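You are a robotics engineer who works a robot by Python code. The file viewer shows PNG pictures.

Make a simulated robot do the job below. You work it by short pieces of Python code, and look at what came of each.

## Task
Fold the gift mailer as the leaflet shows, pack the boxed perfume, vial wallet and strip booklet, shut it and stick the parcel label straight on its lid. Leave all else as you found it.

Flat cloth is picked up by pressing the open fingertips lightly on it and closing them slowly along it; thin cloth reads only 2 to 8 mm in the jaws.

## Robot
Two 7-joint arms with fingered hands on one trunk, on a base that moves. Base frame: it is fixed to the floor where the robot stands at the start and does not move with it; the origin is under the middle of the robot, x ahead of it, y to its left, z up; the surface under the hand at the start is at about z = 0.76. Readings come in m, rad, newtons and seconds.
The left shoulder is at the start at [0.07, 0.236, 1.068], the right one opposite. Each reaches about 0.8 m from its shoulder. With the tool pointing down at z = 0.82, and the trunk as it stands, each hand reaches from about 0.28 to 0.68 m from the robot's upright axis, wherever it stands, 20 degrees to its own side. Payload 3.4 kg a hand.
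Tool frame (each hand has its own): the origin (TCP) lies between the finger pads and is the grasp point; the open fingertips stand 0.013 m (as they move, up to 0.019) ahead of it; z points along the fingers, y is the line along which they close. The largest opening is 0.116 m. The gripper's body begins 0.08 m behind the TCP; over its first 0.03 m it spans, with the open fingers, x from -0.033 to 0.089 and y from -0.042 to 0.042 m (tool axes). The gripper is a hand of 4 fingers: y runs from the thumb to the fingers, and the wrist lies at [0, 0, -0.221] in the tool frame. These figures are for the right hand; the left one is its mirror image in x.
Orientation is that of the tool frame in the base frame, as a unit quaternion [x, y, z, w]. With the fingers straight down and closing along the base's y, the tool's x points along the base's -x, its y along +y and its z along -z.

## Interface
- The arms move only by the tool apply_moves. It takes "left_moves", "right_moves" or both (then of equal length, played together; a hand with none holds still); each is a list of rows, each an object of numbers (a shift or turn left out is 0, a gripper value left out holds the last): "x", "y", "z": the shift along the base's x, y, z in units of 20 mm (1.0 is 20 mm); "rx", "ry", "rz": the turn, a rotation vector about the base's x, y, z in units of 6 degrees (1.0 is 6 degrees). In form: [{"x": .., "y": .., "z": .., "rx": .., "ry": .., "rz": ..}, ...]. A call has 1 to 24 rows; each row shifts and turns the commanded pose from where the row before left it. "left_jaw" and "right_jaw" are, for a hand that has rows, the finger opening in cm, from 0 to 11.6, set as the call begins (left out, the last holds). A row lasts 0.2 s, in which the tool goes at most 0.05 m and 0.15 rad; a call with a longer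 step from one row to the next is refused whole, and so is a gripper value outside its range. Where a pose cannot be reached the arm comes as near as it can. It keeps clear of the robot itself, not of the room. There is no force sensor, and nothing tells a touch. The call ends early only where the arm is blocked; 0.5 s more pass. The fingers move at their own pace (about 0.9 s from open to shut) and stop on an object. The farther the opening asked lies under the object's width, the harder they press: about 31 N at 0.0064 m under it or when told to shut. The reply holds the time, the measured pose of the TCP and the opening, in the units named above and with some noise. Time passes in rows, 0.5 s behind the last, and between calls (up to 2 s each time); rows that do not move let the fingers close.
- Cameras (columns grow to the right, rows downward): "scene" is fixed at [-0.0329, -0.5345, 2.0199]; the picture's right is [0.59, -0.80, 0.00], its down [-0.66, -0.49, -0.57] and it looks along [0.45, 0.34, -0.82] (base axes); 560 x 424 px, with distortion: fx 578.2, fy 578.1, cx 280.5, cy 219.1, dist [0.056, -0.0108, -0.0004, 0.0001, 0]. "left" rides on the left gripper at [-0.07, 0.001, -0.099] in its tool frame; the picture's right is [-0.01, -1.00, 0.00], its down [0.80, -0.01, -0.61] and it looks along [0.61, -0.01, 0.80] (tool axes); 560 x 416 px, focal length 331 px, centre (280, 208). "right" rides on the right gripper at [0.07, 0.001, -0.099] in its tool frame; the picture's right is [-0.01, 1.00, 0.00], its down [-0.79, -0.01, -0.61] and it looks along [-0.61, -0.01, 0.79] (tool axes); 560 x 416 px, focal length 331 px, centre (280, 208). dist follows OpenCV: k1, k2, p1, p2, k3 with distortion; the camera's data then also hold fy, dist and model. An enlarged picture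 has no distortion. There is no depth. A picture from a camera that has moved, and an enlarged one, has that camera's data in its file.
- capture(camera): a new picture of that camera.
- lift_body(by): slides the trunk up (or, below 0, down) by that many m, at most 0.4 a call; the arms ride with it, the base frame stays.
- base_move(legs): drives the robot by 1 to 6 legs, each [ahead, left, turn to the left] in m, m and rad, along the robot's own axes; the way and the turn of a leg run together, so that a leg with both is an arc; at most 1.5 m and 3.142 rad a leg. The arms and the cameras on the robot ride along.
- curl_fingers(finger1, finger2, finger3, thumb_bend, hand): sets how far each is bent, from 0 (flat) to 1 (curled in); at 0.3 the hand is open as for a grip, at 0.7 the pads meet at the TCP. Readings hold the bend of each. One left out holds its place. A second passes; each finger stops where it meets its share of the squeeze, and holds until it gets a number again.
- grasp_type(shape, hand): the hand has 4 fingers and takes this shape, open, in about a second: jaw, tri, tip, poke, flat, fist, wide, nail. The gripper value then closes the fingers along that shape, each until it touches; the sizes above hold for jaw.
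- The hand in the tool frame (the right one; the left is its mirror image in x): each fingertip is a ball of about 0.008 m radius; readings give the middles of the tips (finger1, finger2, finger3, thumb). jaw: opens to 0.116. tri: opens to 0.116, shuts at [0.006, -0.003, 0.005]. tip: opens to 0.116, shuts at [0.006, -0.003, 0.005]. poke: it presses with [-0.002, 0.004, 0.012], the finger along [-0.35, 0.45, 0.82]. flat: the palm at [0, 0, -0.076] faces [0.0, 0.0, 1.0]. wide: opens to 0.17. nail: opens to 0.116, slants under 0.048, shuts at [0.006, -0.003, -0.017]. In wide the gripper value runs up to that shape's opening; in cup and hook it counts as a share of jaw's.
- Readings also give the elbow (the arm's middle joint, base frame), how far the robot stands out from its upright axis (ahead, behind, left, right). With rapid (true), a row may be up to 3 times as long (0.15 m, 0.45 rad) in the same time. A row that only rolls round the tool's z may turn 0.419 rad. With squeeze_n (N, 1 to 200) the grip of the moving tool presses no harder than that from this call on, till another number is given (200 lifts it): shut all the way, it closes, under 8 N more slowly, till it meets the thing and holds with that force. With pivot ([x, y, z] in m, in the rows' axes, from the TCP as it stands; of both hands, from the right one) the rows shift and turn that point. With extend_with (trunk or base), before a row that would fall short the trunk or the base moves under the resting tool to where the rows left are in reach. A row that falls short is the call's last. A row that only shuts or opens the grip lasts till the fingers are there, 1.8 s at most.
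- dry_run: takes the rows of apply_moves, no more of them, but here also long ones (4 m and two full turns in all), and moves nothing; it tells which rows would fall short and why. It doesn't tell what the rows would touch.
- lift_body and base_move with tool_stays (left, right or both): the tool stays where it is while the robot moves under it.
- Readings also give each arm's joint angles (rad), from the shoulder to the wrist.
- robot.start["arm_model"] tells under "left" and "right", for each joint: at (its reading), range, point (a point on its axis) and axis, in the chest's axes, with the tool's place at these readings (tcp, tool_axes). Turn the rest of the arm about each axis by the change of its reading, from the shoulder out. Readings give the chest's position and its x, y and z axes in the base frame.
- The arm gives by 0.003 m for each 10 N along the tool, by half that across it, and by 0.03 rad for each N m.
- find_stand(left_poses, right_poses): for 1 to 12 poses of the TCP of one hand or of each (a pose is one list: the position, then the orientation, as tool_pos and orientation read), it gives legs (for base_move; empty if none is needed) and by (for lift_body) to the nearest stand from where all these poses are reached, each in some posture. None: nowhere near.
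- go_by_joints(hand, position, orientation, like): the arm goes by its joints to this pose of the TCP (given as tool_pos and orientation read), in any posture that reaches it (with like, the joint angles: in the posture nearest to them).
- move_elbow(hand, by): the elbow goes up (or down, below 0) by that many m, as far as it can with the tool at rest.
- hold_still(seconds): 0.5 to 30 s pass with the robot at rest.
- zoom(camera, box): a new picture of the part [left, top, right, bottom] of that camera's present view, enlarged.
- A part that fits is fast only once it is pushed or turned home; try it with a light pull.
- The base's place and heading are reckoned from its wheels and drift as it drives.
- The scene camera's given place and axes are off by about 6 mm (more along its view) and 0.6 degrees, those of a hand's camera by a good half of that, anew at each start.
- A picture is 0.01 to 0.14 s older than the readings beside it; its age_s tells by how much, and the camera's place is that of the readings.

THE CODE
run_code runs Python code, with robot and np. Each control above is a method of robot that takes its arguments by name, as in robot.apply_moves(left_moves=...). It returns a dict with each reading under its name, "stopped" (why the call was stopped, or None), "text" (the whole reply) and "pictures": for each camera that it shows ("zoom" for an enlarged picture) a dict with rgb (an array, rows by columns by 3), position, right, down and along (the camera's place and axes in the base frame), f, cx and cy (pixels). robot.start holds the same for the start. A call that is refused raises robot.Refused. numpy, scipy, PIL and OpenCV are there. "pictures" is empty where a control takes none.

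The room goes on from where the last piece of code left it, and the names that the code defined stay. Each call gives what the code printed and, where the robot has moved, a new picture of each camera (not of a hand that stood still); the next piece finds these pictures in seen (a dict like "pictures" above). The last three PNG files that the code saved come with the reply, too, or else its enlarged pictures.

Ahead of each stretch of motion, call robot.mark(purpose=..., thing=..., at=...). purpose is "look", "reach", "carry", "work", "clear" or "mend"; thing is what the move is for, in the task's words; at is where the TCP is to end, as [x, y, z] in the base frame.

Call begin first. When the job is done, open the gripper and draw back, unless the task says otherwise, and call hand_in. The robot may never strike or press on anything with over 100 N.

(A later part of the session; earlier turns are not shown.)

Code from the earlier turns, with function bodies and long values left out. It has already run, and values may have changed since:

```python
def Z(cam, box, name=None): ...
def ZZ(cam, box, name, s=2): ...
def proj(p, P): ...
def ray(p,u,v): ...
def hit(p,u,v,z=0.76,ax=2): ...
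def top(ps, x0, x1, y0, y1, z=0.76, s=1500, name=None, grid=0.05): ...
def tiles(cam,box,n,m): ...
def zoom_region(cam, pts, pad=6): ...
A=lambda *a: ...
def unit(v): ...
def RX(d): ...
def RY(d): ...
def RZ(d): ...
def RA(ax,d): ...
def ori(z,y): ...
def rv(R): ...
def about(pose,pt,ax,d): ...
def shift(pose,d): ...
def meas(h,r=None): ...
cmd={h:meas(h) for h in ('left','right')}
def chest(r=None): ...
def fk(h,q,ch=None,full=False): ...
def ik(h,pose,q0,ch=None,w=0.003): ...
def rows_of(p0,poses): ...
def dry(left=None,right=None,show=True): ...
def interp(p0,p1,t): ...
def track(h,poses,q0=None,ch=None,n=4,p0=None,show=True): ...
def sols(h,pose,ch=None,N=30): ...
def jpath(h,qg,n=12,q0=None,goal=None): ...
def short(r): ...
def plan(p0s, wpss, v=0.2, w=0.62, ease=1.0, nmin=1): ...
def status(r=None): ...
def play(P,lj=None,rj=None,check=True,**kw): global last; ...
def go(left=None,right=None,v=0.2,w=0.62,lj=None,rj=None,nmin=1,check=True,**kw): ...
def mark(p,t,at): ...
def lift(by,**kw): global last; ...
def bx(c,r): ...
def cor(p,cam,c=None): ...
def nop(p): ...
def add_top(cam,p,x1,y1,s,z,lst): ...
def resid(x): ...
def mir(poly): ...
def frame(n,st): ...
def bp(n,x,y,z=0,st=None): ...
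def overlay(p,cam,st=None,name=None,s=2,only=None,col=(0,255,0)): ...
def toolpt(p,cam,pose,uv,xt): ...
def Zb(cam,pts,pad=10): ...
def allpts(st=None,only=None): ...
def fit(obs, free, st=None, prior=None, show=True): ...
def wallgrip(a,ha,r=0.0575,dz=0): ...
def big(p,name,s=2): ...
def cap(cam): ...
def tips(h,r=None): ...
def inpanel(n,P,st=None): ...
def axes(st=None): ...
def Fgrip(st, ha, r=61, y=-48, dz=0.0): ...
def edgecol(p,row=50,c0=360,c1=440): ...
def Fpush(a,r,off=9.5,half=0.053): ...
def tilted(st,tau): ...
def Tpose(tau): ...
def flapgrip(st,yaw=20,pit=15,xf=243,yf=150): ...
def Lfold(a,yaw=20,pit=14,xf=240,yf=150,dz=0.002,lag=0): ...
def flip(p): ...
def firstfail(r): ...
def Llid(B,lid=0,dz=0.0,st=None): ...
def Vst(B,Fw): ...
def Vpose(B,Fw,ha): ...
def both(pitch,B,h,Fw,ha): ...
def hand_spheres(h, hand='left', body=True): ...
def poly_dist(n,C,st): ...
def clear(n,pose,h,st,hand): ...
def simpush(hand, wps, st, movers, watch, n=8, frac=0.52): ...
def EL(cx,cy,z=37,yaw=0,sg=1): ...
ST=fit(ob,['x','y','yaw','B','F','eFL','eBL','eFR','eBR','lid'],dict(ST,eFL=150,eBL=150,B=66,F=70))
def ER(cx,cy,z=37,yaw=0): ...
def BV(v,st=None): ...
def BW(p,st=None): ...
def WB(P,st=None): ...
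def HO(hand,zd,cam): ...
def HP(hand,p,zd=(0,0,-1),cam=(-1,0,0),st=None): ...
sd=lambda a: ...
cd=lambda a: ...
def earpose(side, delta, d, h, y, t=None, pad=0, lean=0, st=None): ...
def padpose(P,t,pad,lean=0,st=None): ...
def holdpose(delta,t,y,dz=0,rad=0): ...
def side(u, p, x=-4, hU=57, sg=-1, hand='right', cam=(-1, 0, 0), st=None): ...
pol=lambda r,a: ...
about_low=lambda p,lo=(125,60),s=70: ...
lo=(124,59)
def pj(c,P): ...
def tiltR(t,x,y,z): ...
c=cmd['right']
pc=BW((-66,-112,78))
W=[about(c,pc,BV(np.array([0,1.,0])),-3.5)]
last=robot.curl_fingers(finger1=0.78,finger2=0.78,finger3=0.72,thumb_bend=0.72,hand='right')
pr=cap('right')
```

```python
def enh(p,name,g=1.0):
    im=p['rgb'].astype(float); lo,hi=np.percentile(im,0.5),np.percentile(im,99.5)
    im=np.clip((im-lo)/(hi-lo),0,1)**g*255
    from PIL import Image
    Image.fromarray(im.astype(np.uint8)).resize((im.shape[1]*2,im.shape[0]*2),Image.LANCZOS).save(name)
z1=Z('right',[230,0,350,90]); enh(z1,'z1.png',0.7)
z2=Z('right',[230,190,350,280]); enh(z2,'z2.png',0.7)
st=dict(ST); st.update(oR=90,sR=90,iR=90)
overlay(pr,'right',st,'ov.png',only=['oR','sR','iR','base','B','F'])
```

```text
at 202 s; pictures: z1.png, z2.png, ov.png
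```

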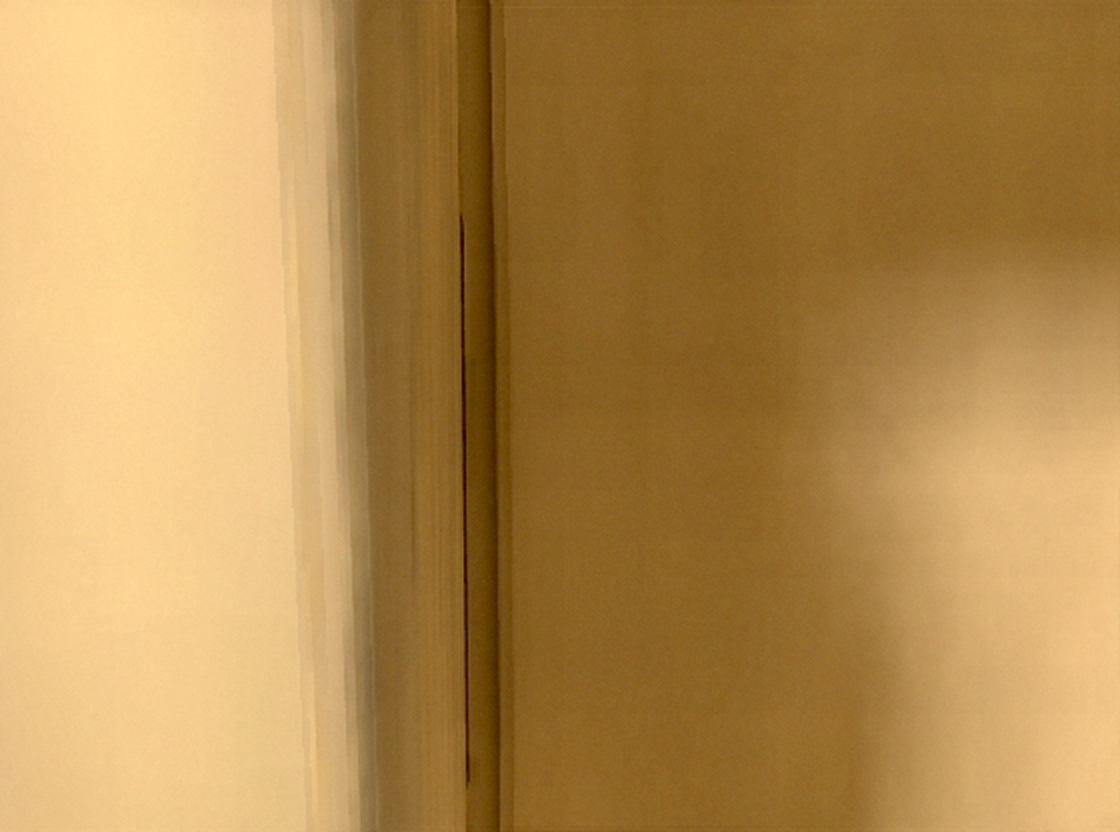

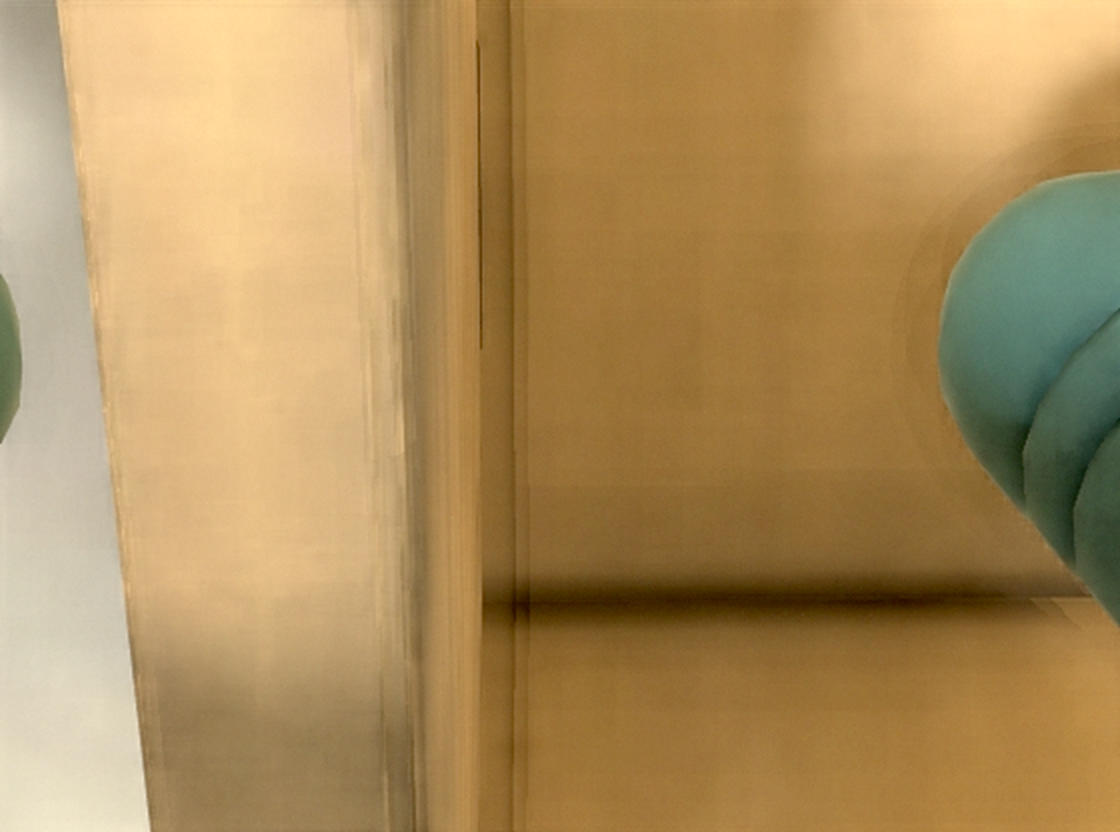

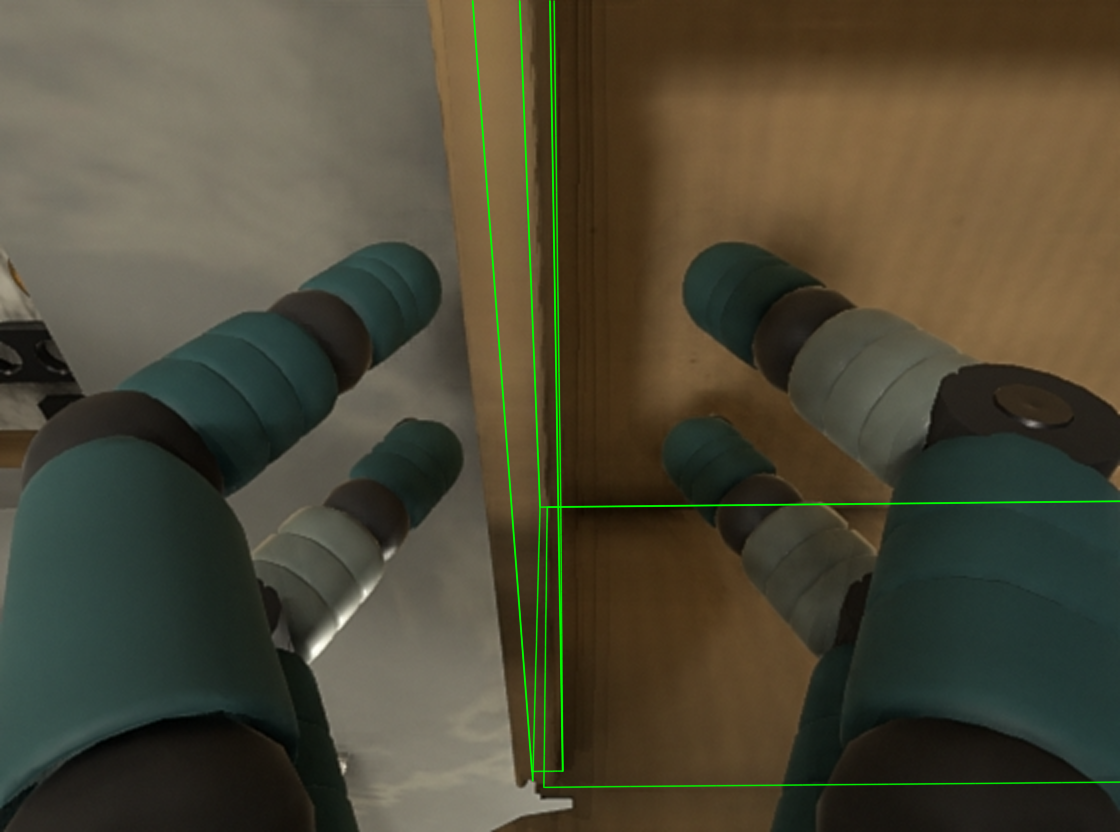

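```python
ST.update(oR=89,sR=76,iR=104,F=82.5)
def FG(F,y=-25,r=61,dz=0,st=None):
    up=np.array([-cd(F),0,sd(F)])
    return HP('right',np.array([-75,y,dz])+r*up,-up,(0,-1,0),st)
g=FG(82.5)
W=[tiltR(0,-3,-108,100),HP('right',(-45,-75,116),(sd(4),0,-cd(4)),(-1,-1,0)),FG(82.5,y=-28,r=104),g]
dry(right=W)
mark('reach','gift mailer front wall (hold it)',g[0])
ok=go(right=W,v=0.17,rj=3.6); status()
pr=cap('right'); overlay(pr,'right',ST,'ov.png',only=['oR','sR','iR','base','B','F'])
```

```text
every row is in reach
right fingertips at the last pose, as now bent (base frame): [[0.301, -0.066, 0.814], [0.303, -0.028, 0.813], [0.358, -0.031, 0.82], [0.356, -0.069, 0.821]]
left [0.4135 0.0729 0.783 ] err mm [-0.8 -1.1  5.3] deg [ 0.3 -0.1 -0.4] w 0.0 q [ 1.    0.63 -1.42  2.15 -2.43  1.59 -0.19] elb [0.27 0.38 0.98]
right [ 0.3297 -0.0477  0.8205] err mm [-1.1  0.7 -0.5] deg [0.2 0.1 0.1] w 0.0342 q [ 1.24  0.54 -1.51  2.24  1.15 -1.67 -1.43] elb [ 0.31 -0.35  1.02]
stopped None t 206.4 chest [0.0007, 0.0004, 1.1011] base [-0.0016, -0.0011, -0.0]
at 206 s; pictures: scene, right, ov.png
```

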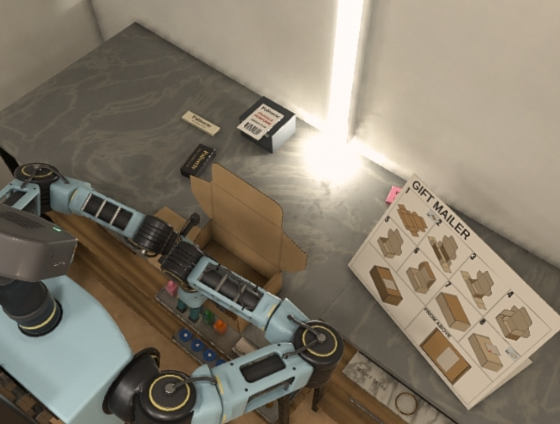

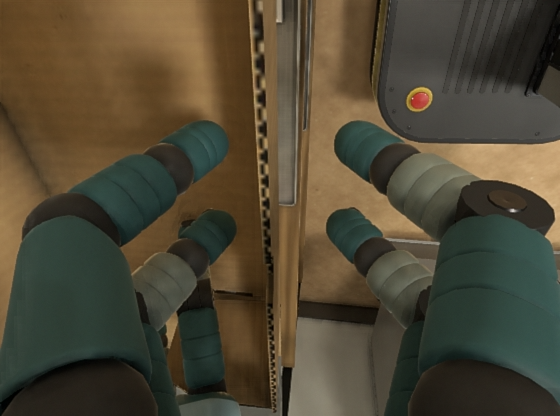

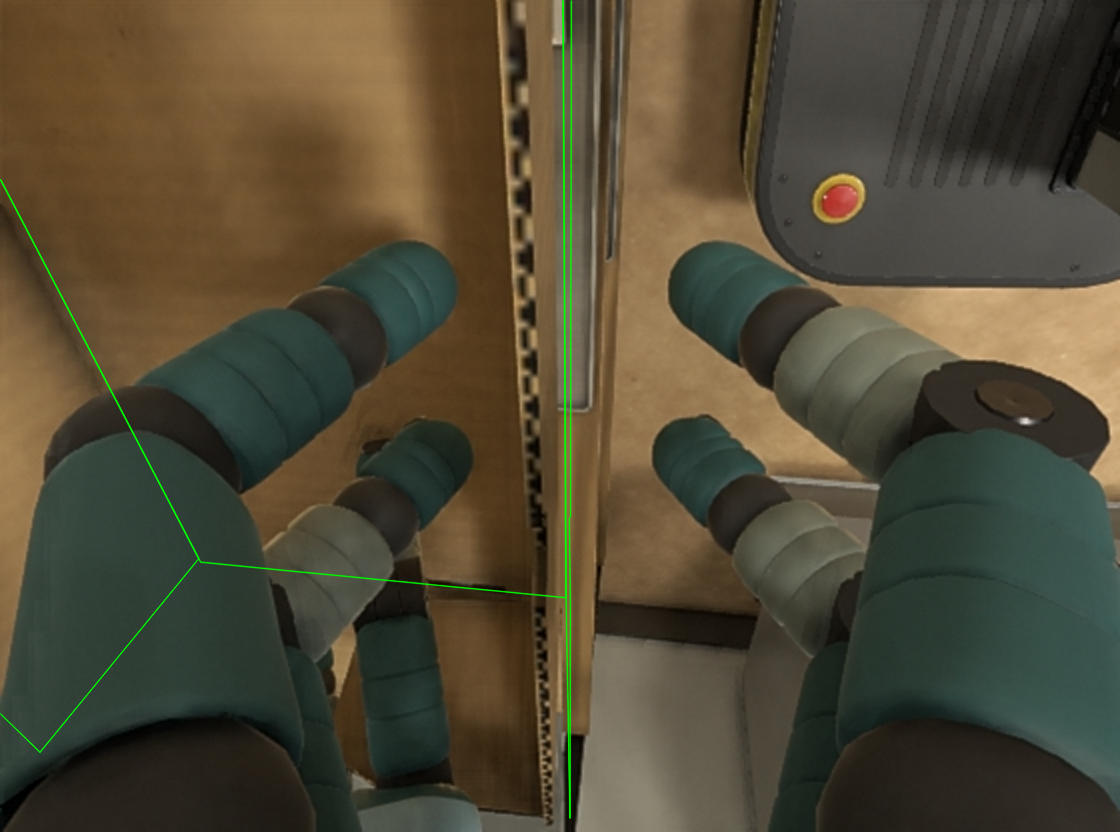

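```python
g=shift(FG(89.5),BV(np.array([0.0035,0,0])))
mark('work','gift mailer front wall upright',g[0])
go(right=[g],rj=0,v=0.02,squeeze_n=30,nmin=5); status(); print(last['right_fingertips'])
print([WB(t).round(1) for t in tips('right')])
pr=cap('right'); st=dict(ST); st.update(F=89.5,x=ST['x']+0.0026); overlay(pr,'right',st,'ov.png',only=['oR','sR','iR','base','B','F'])
z3=ZZ('scene',[220,290,270,340],'z3.png')
```

```text
left [0.4135 0.0728 0.783 ] err mm [-0.8 -1.2  5.3] deg [ 0.3 -0.1 -0.4] w 0.0 q [ 1.    0.63 -1.42  2.15 -2.43  1.59 -0.19] elb [0.27 0.37 0.98]
right [ 0.3405 -0.0479  0.8224] err mm [-1.2  1.   0.9] deg [0.2 0.2 0.2] w 0.0 q [ 1.23  0.54 -1.46  2.13  1.28 -1.66 -1.54] elb [ 0.31 -0.35  1.02]
stopped None t 207.9 chest [0.0005, 0.0004, 1.1011] base [-0.0016, -0.0011, -0.0]
[[0.0191, 0.0103, 0.0049], [-0.0196, 0.0117, 0.0056], [-0.0191, -0.0057, 0.0044], [0.019, -0.0059, 0.004]]
[array([-83.5, -43.2,  56.9]), array([-85. ,  -4.5,  56.3]), array([-67.6,  -4.9,  57.6]), array([-67.3, -43. ,  57.9])]
at 208 s; pictures: scene, right, ov.png, z3.png
```

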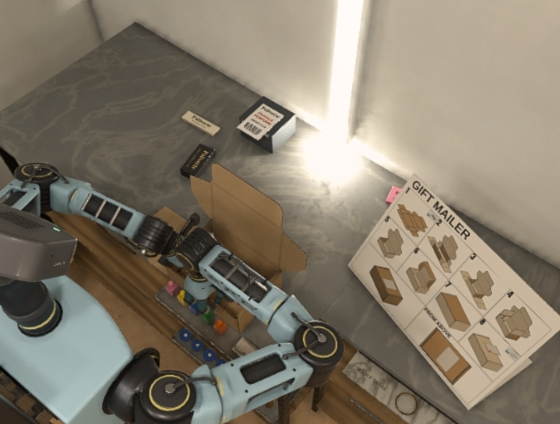

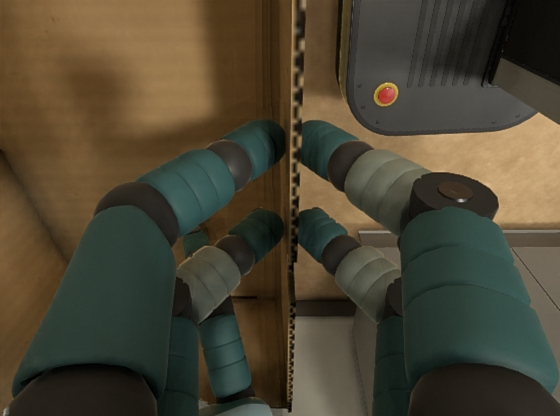

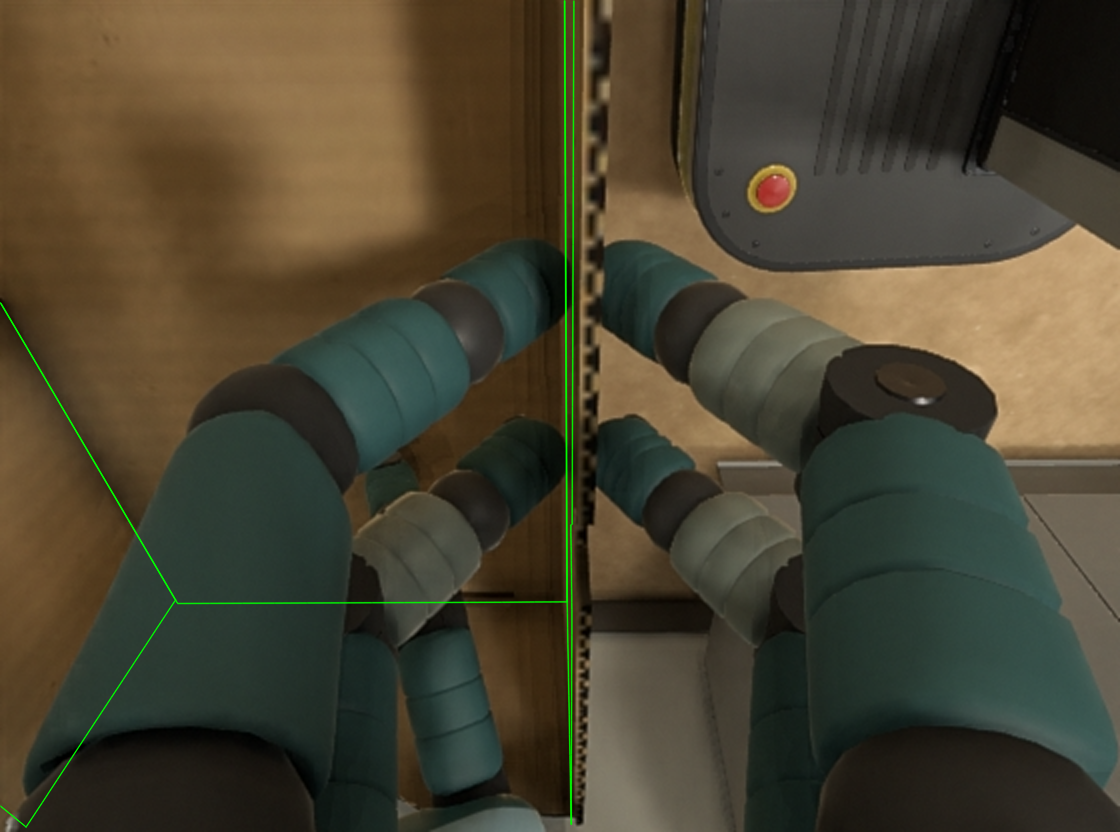

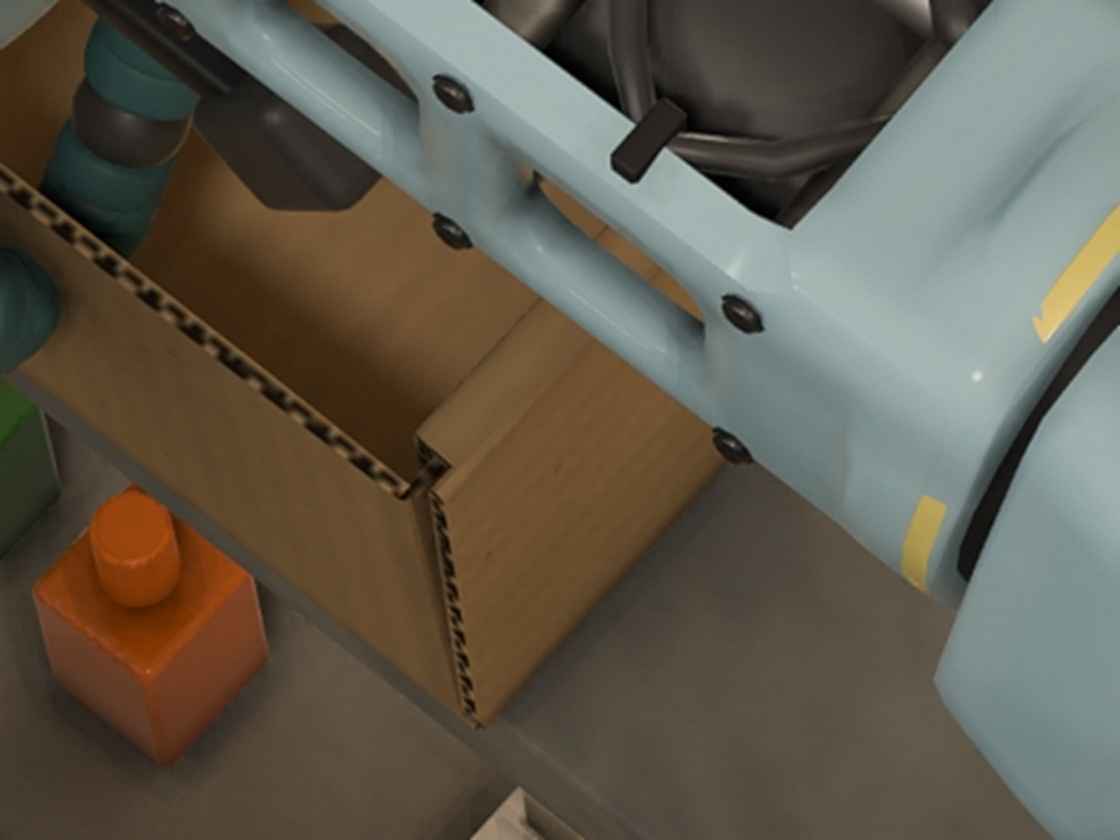

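```python
ST.update(F=86.5,B=85)
ST2=dict(ST); d=BV(np.array([0.030,0,0])); ST2['x']+=d[0]; ST2['y']+=d[1]
def sideL(u,p,x=-15,st=None): return side(u,p,x=x,sg=1,hand='left',cam=(1,0,0),st=st or ST2)
def tiltL(t,x,y,z,st=None): return HP('left',(x,y,z),(sd(t),0,-cd(t)),(cd(t),0,sd(t)),st or ST)
Lw=[tiltL(20,-6,108,60),tiltL(12,-5,122,104),sideL((190,118),60,x=-25),sideL((275,100),36),sideL((296,78),28)]
R0=cmd['right']; ex=axes(ST)[0]; piv=BW((0,-117,-1.5))
def rolled(a,s): return shift(about(R0,piv,ex,a),d*s+np.array([0,0,-0.001]))
Rw=[rolled(5,0.3),rolled(11,0.7),rolled(16.5,1)]
dry(left=Lw); dry(right=Rw)
full=[sideL((240,78),28),sideL(pol(143,42),20),sideL(pol(137,58),16),sideL(pol(134,74),16),sideL(pol(131,88),21),sideL(pol(126,98),28)]+[sideL(about_low(p,lo),p,x=-20) for p in (36,50,64,77,90)]+[tiltL(20,-5,111,50,ST2),tiltL(40,14,111,27,ST2)]
dry(left=Lw+full)
print([WB(w[0],ST2).round(0).tolist() for w in Lw+full])
```

```text
every row is in reach
left fingertips at the last pose, as now bent (base frame): [[0.463, 0.301, 0.776], [0.426, 0.309, 0.765], [0.423, 0.27, 0.836], [0.462, 0.296, 0.79]]
every row is in reach
right fingertips at the last pose, as now bent (base frame): [[0.356, -0.088, 0.833], [0.358, -0.051, 0.844], [0.375, -0.052, 0.844], [0.374, -0.089, 0.833]]
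every row is in reach
left fingertips at the last pose, as now bent (base frame): [[0.48, 0.094, 0.797], [0.452, 0.108, 0.772], [0.449, 0.027, 0.771], [0.478, 0.079, 0.798]]
[[-36.0, 108.0, 60.0], [-35.0, 122.0, 104.0], [-25.0, 242.0, 94.0], [-15.0, 313.0, 57.0], [-15.0, 327.0, 30.0], [-15.0, 271.0, 30.0], [-15.0, 246.0, 44.0], [-15.0, 209.0, 63.0], [-15.0, 173.0, 75.0], [-15.0, 145.0, 79.0], [-15.0, 129.0, 77.0], [-20.0, 120.0, 72.0], [-20.0, 117.0, 71.0], [-20.0, 115.0, 69.0], [-20.0, 112.0, 67.0], [-20.0, 111.0, 64.0], [-5.0, 111.0, 50.0], [14.0, 111.0, 27.0]]
at 208 s; pictures: scene
```

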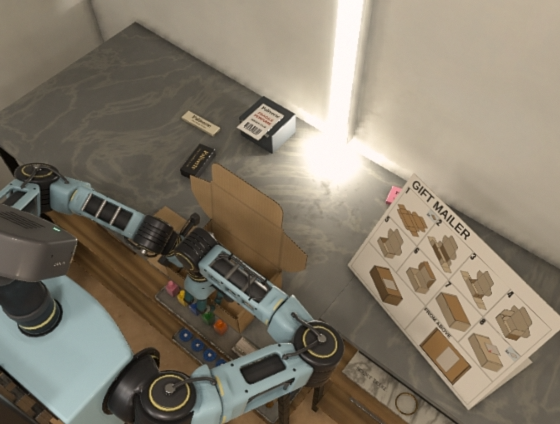

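```python
Lw[-1]=sideL((296,81),28)
mark('clear','gift mailer back-left ear',Lw[1][0])
go(left=[shift(cmd['left'],np.array([0,0,0.005]))],lj=5.0,nmin=3); print(last['left_fingertips'])
go(left=Lw[:2],v=0.16)
mark('reach','gift mailer left side panel',Lw[-1][0])
ok=go(left=Lw[2:],v=0.2,lj=1.0); status()
zs=ZZ('scene',[110,130,350,350],'zs0.png')
Rw=[rolled(5,0.3),rolled(11,0.7),rolled(17,1)]
if ok:
    mark('work','gift mailer tipped so the left panel lifts',Rw[-1][0])
    go(right=Rw,v=0.08,w=0.35); status()
    last=robot.curl_fingers(finger3=0.36,thumb_bend=0.36,hand='left'); print(last['left_fingertips'])
zs=ZZ('scene',[110,130,350,350],'zs.png')
pl=cap('left'); big(pl,'left.png')
print([WB(t,ST2).round(1) for t in tips('left')])
```

```text
[[-0.019, 0.0323, 0.0049], [0.0191, 0.0492, 0.0046], [0.0192, -0.0602, 0.0056], [-0.0185, -0.0323, 0.0048]]
left [0.4443 0.2982 0.7927] err mm [-0.4 -0.8 -0.8] deg [-0.  -0.3 -0.3] w 0.0101 q [ 0.56  1.1  -0.79  1.25 -0.8   1.47 -1.84] elb [0.16 0.47 0.99]
right [ 0.3406 -0.048   0.8211] err mm [-1.1  0.9 -0.4] deg [0.3 0.3 0. ] w 0.0 q [ 1.24  0.54 -1.46  2.13  1.29 -1.67 -1.54] elb [ 0.31 -0.35  1.02]
stopped None t 214.3 chest [0.0029, 0.002, 1.0978] base [-0.0016, -0.0011, -0.0]
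left [0.4443 0.2981 0.7928] err mm [-0.4 -0.9 -0.7] deg [-0.  -0.2 -0.4] w 0.0101 q [ 0.56  1.1  -0.79  1.25 -0.8   1.47 -1.84] elb [0.16 0.47 0.99]
right [ 0.3709 -0.0713  0.8437] err mm [ 0.2  1.2 -1. ] deg [0.2 0.1 0.2] w 0.0 q [ 1.16  0.84 -1.3   2.21  1.38 -1.4  -1.79] elb [ 0.26 -0.42  1.03]
stopped None t 216.7 chest [0.0029, 0.0017, 1.0978] base [-0.0016, -0.0011, -0.0]
[[-0.019, 0.0134, 0.0042], [0.019, 0.0131, 0.0053], [0.0186, -0.0535, 0.0062], [-0.0196, -0.0578, 0.006]]
[array([  3.7, 328.8,  18.6]), array([-34.3, 327.9,  18.2]), array([-34.2, 295.8,  76.6]), array([  3.9, 293.8,  80.6])]
at 218 s; pictures: scene, right, left, zs0.png, zs.png, left.png
```

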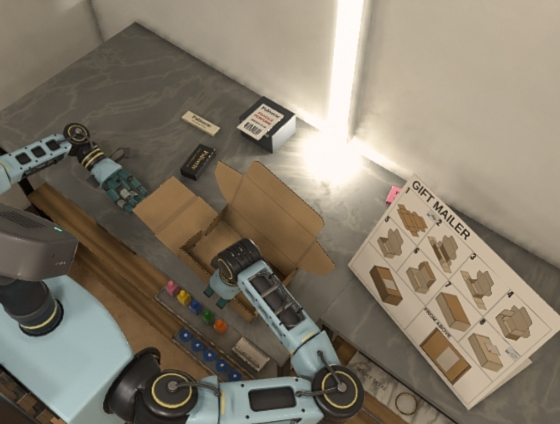

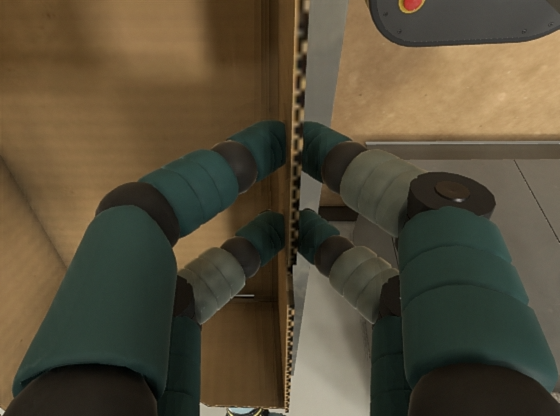

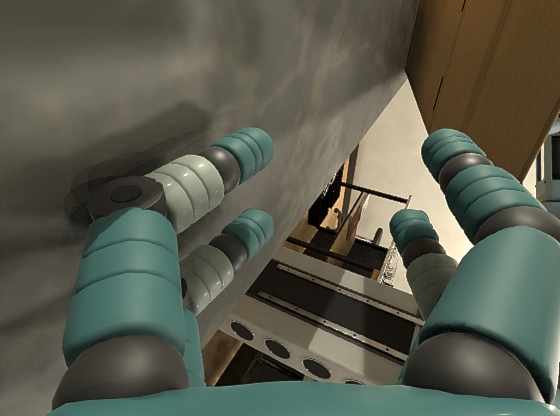

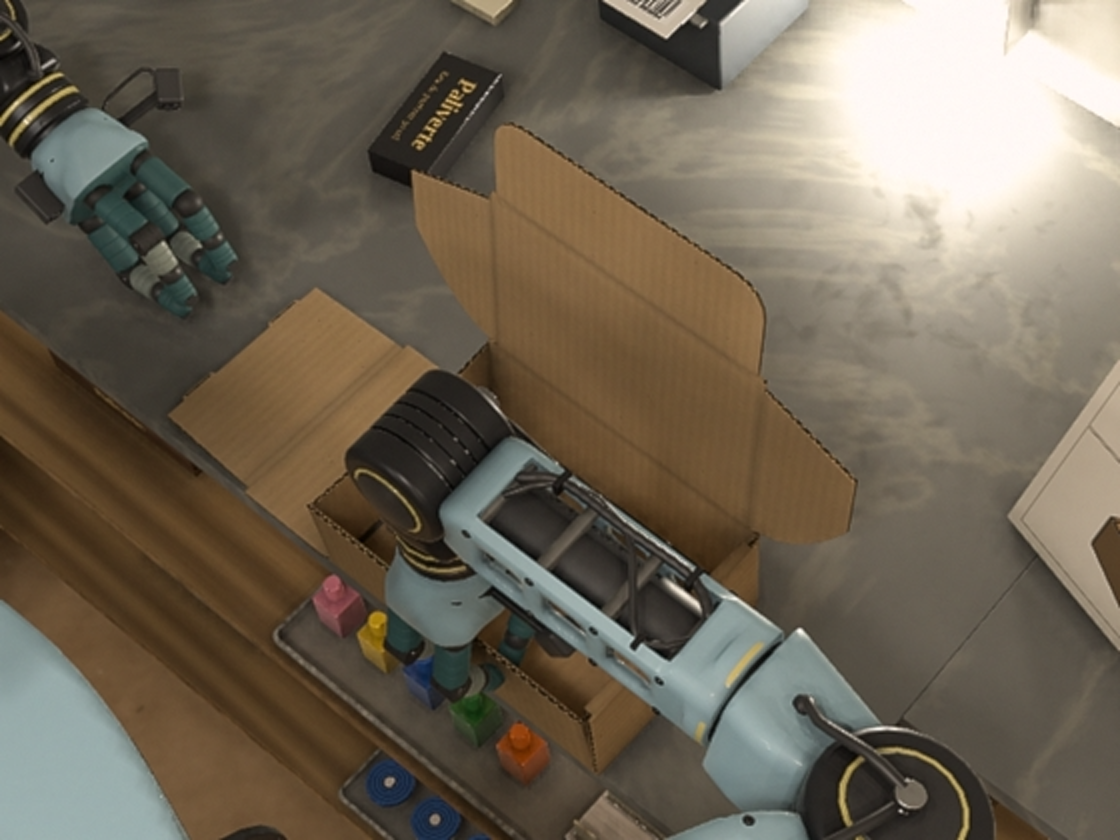

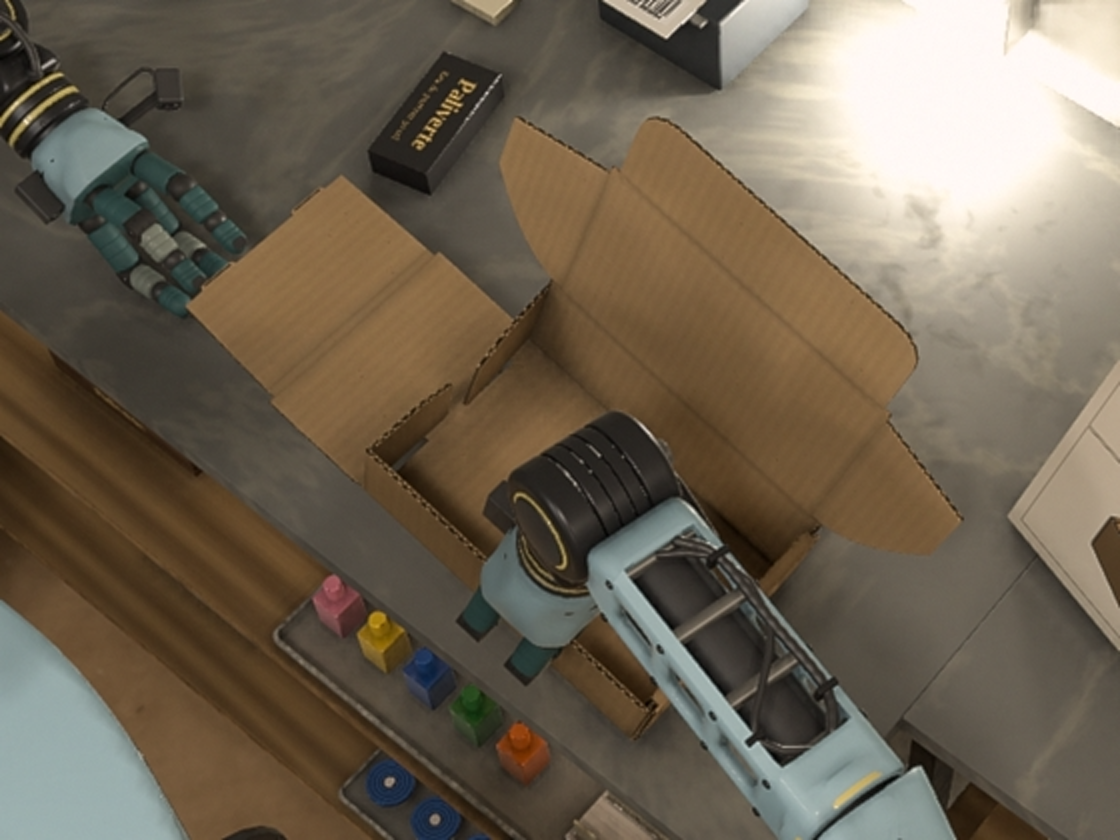

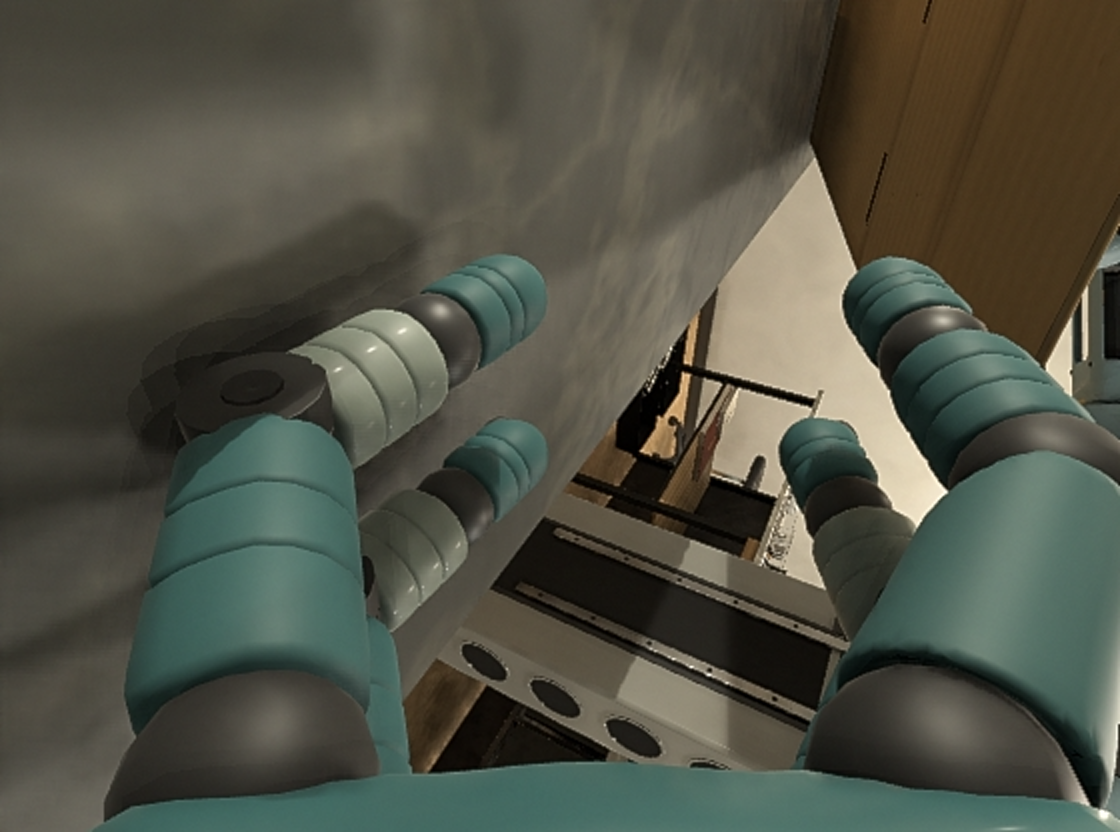

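```python
st=dict(ST2); st.update(roll=17,z=0.7605+0.034,y=ST2['y']-0.005)
obs=[(zs,'scene',2,[(187,306,'iL',-69,278.2),(341,175,'iL',69,278.2),(271,404,'oL',-76,195.5),(439,252,'oL',76,195.5),(367,450,'F',-153.4,113.3),(551,279,'B',154.1,113.3),(520,117,'dL',269,174.9),(963,517,'dR',269,-174.9),(930,554,'dR',218.5,-174.9),(637,739,'base',-76,-117),(887,413,'lid',301,-100.8),(818,528,'B',154.1,-113.3),(451,385,'eFL',-135.7,183.5),(465,403,'eBL',80,182)]),
(pl,'left',2,[(811,143,'base',-76,-117),(1043,362,'iL',-69,278.2),(868,220,'base',-55,110),(885,153,'base',-24.2,110),(926,22,'base',24.2,110)])]
r=fit(obs,['x','y','z','yaw','pitch','roll','F','B','lid','oL','eFL','eBL'],st)
overlay(zs,'scene',r,'ov.png')
for nm,x,y in [('iL',-69,278.2),('iL',69,278.2),('iL',-15,255),('base',-75,-115.5),('base',75,-115.5)]: print(nm,WB(bp(nm,x,y,0,r),ST2).round(1))
```

```text
{'x': (0.4459, 0.0008), 'y': (-0.0364, 0.0009), 'z': (0.7926, 0.001), 'yaw': (-2.9, 0.3), 'pitch': (0.8, 0.8), 'roll': (16.1, 0.4), 'F': (85.3, 1.6), 'B': (86.1, 1.2), 'lid': (-2.1, 1.9), 'oL': (1.8, 0.8), 'eFL': (91.9, 1.2), 'eBL': (94.1, 1.2)}
res mm [ 0.9  1.5  2.3  1.   0.4  2.   1.7  1.6  1.2  2.8  3.   1.5  0.6  0.9  1.8 40.1  2.   1.3  0.8]
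iL [-64.7 257.5 115. ]
iL [ 72.9 256.8 113. ]
iL [-11.1 235.3 107.1]
base [ -74.3 -118.     1.3]
base [  75.3 -118.8   -0.9]
at 218 s; pictures: ov.png
```

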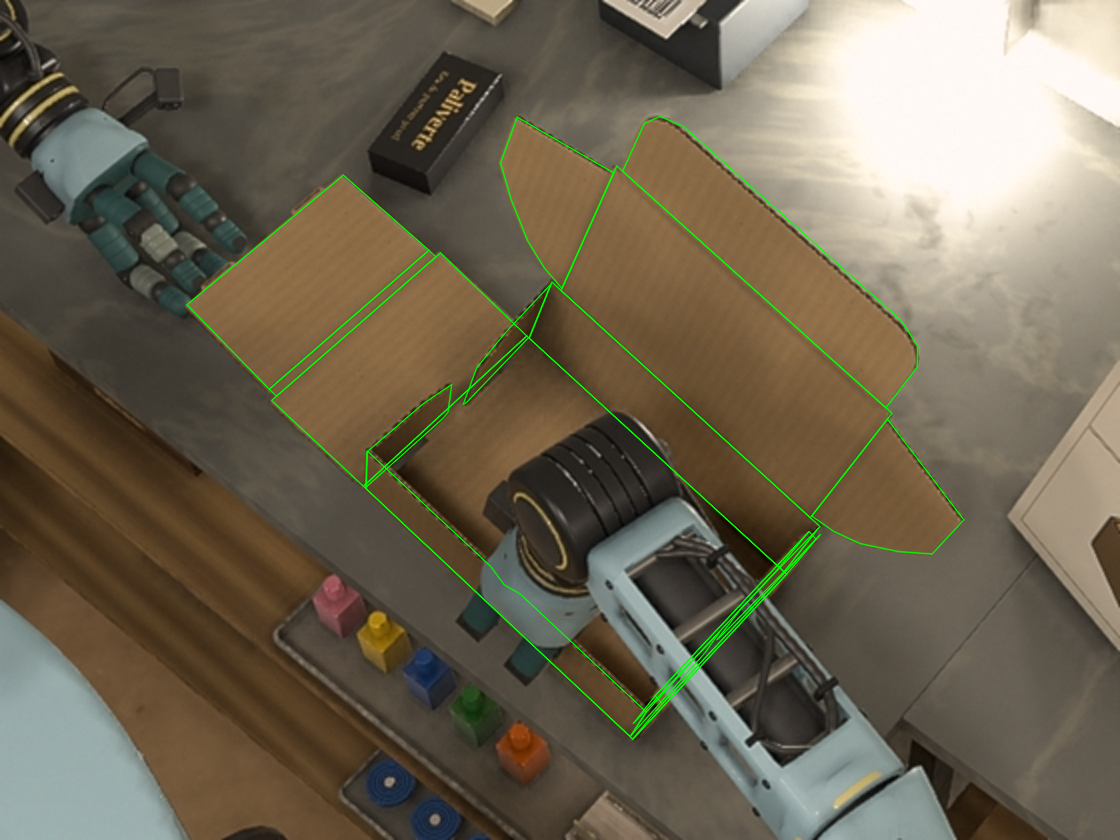

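```python
z1=Z('left',[390,0,470,90]); enh(z1,'z1.png',0.6)
Lw=[sideL((230,84),27)]
mark('reach','gift mailer left side panel',Lw[-1][0])
go(left=Lw,v=0.12)
Rw=[rolled(11,1),rolled(5,1),shift(rolled(0,1),np.array([0,0,-0.0005])),shift(rolled(0,1),BV(np.array([0.002,0,-0.0045])))]
Lw=[sideL((226,88),25),sideL(pol(141,42),22),sideL(pol(139,50),19),sideL(pol(137,58),17)]
mark('work','gift mailer left side wall up',Lw[-1][0])
go(left=Lw,right=Rw,v=0.06,w=0.3); status(); print(last['right_fingertips'])
zs=ZZ('scene',[110,130,350,350],'zs.png')
pl=cap('left'); big(pl,'left.png')
print([WB(t,ST2).round(1) for t in tips('left')])
```

```text
left [0.4375 0.1806 0.8247] err mm [-1.8 -0.8  1.1] deg [-0.  -0.4 -0.2] w 0.055 q [ 0.48  1.03 -0.77  1.52 -0.72  1.25 -1.72] elb [0.16 0.46 0.97]
right [ 0.3699 -0.0499  0.8205] err mm [-3.8  0.5  4.5] deg [0.3 0.  0. ] w 0.0 q [ 1.26  0.53 -1.45  2.03  1.3  -1.64 -1.63] elb [ 0.31 -0.35  1.03]
stopped None t 221.7 chest [0.0024, 0.0023, 1.097] base [-0.0016, -0.0011, -0.0]
[[0.02, 0.0091, 0.0042], [-0.0191, 0.0082, 0.0051], [-0.0187, -0.0039, 0.0024], [0.0188, -0.0033, 0.0047]]
[array([  2.3, 208.4,  50.3]), array([-35.7, 207.5,  50. ]), array([-36.2, 187.4, 117. ]), array([  2.4, 185.9, 117.9])]
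at 222 s; pictures: scene, right, left, z1.png, zs.png, left.png
```

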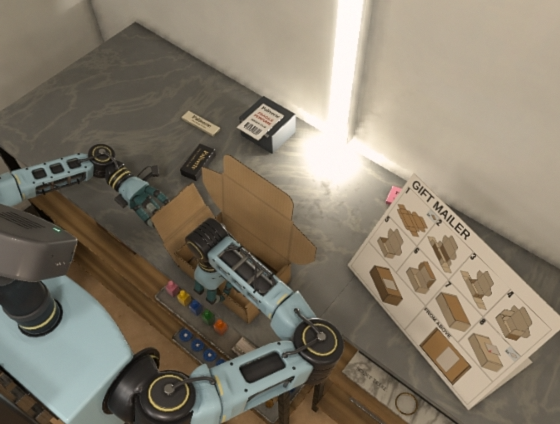

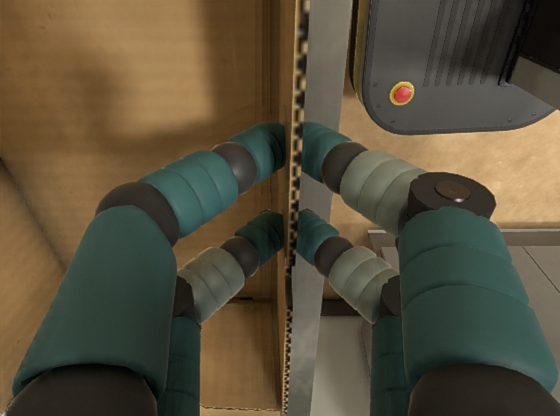

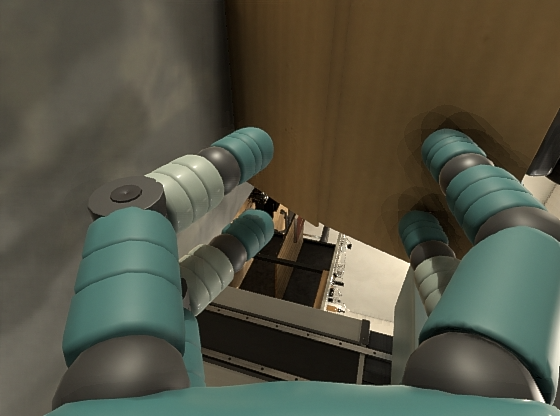

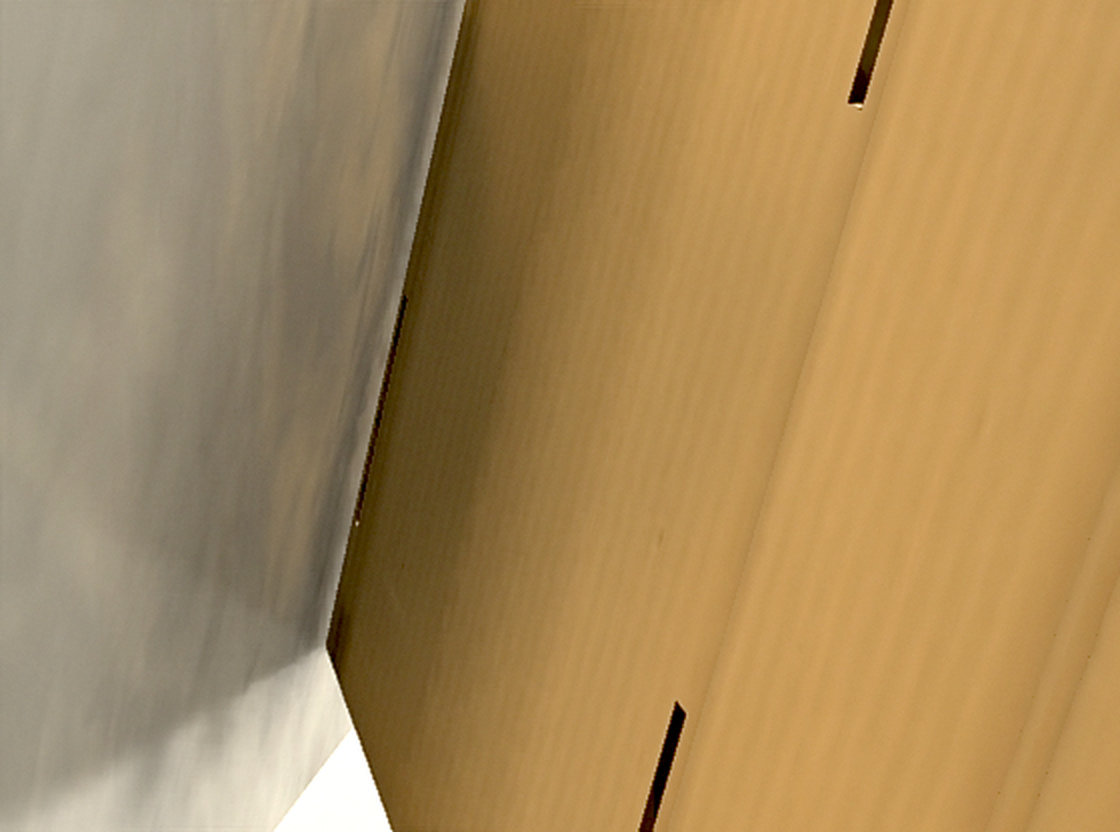

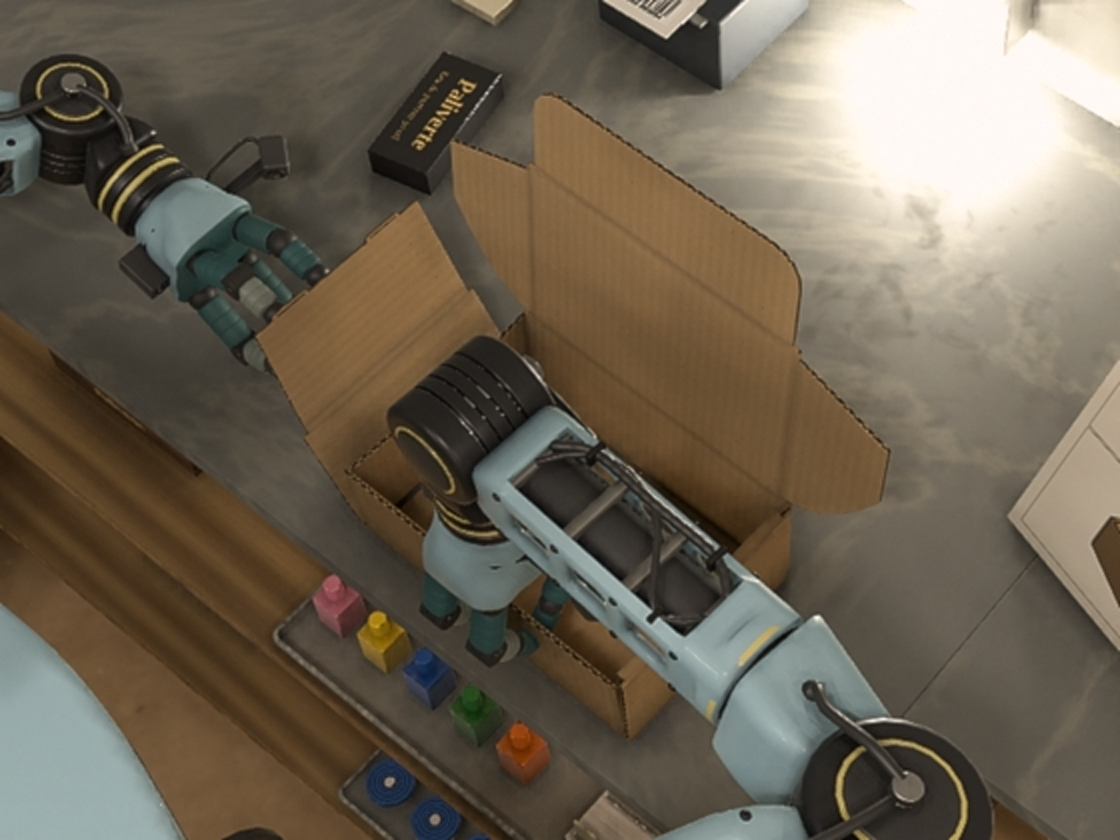

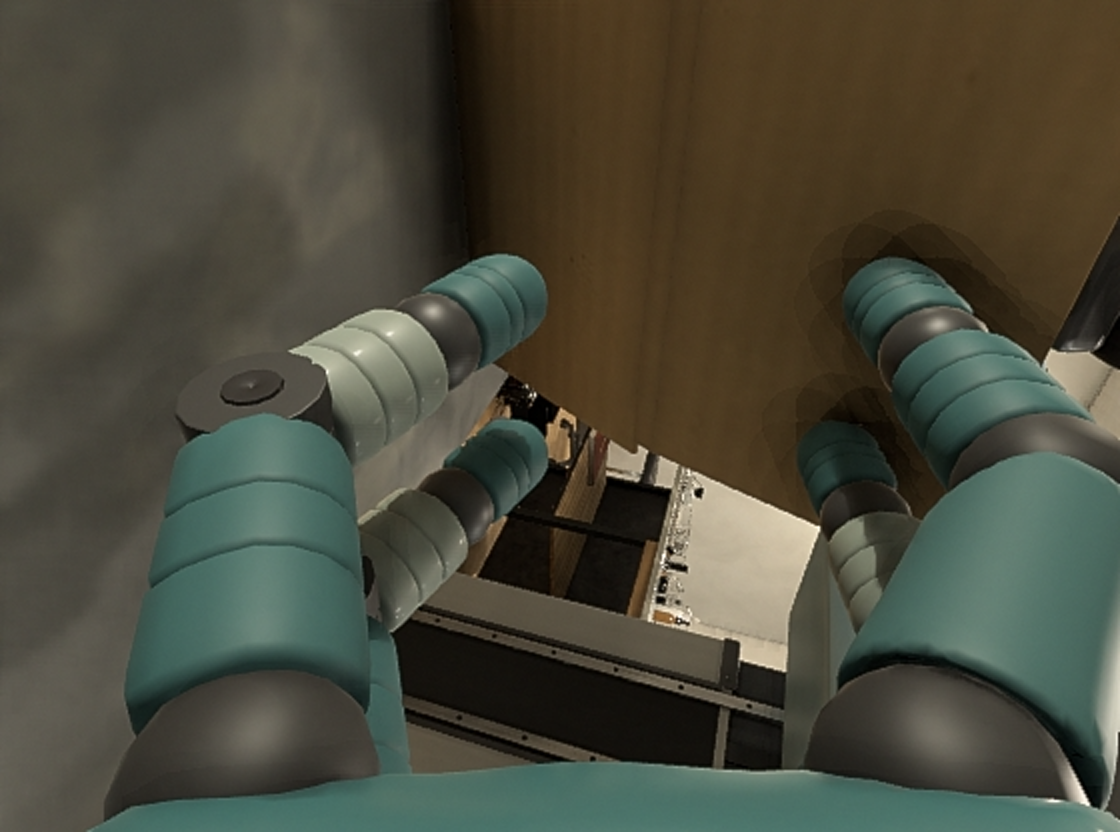

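```python
st=dict(ST2); st.update(oL=52,sL=10,iL=10)
obs=[(zs,'scene',2,[(256,337,'iL',-69,278.2),(416,201,'iL',69,278.2),(305,440,'oL',-76,195.5),(474,290,'oL',76,195.5),(346,472,'F',-153.4,113.3),(524,312,'B',154.1,113.3),(452,140,'dL',269,174.9),(889,449,'dR',269,-174.9),(882,500,'dR',218.5,-174.9),(629,738,'base',-76,-117),(799,349,'lid',301,-100.8),(790,505,'B',154.1,-113.3),(619,686,'F',-153.4,-113.3),(787,580,'base',76,-117)]),
(pl,'left',2,[(635,452,'oL',-76,195.5)])]
r=fit(obs,['x','y','yaw','roll','F','B','lid','oL','iL'],st)
overlay(zs,'scene',r,'ov.png'); overlay(pl,'left',r,'ov2.png',only=['oL','sL','iL','base'])
pr=cap('right'); overlay(pr,'right',r,'ov3.png',only=['base','B','F','eFL'])
```

```text
{'x': (0.4458, 0.0008), 'y': (-0.0318, 0.0006), 'yaw': (-3.7, 0.2), 'roll': (-0.4, 0.3), 'F': (87.6, 1.1), 'B': (85.7, 0.9), 'lid': (-2.3, 1.4), 'oL': (58.8, 1.1), 'iL': (-2.3, 2.1)}
res mm [0.1 0.2 0.7 0.5 1.2 0.5 0.7 1.3 1.  2.9 3.4 0.6 1.5 3.1 0.9]
at 222 s; pictures: ov.png, ov2.png, ov3.png
```

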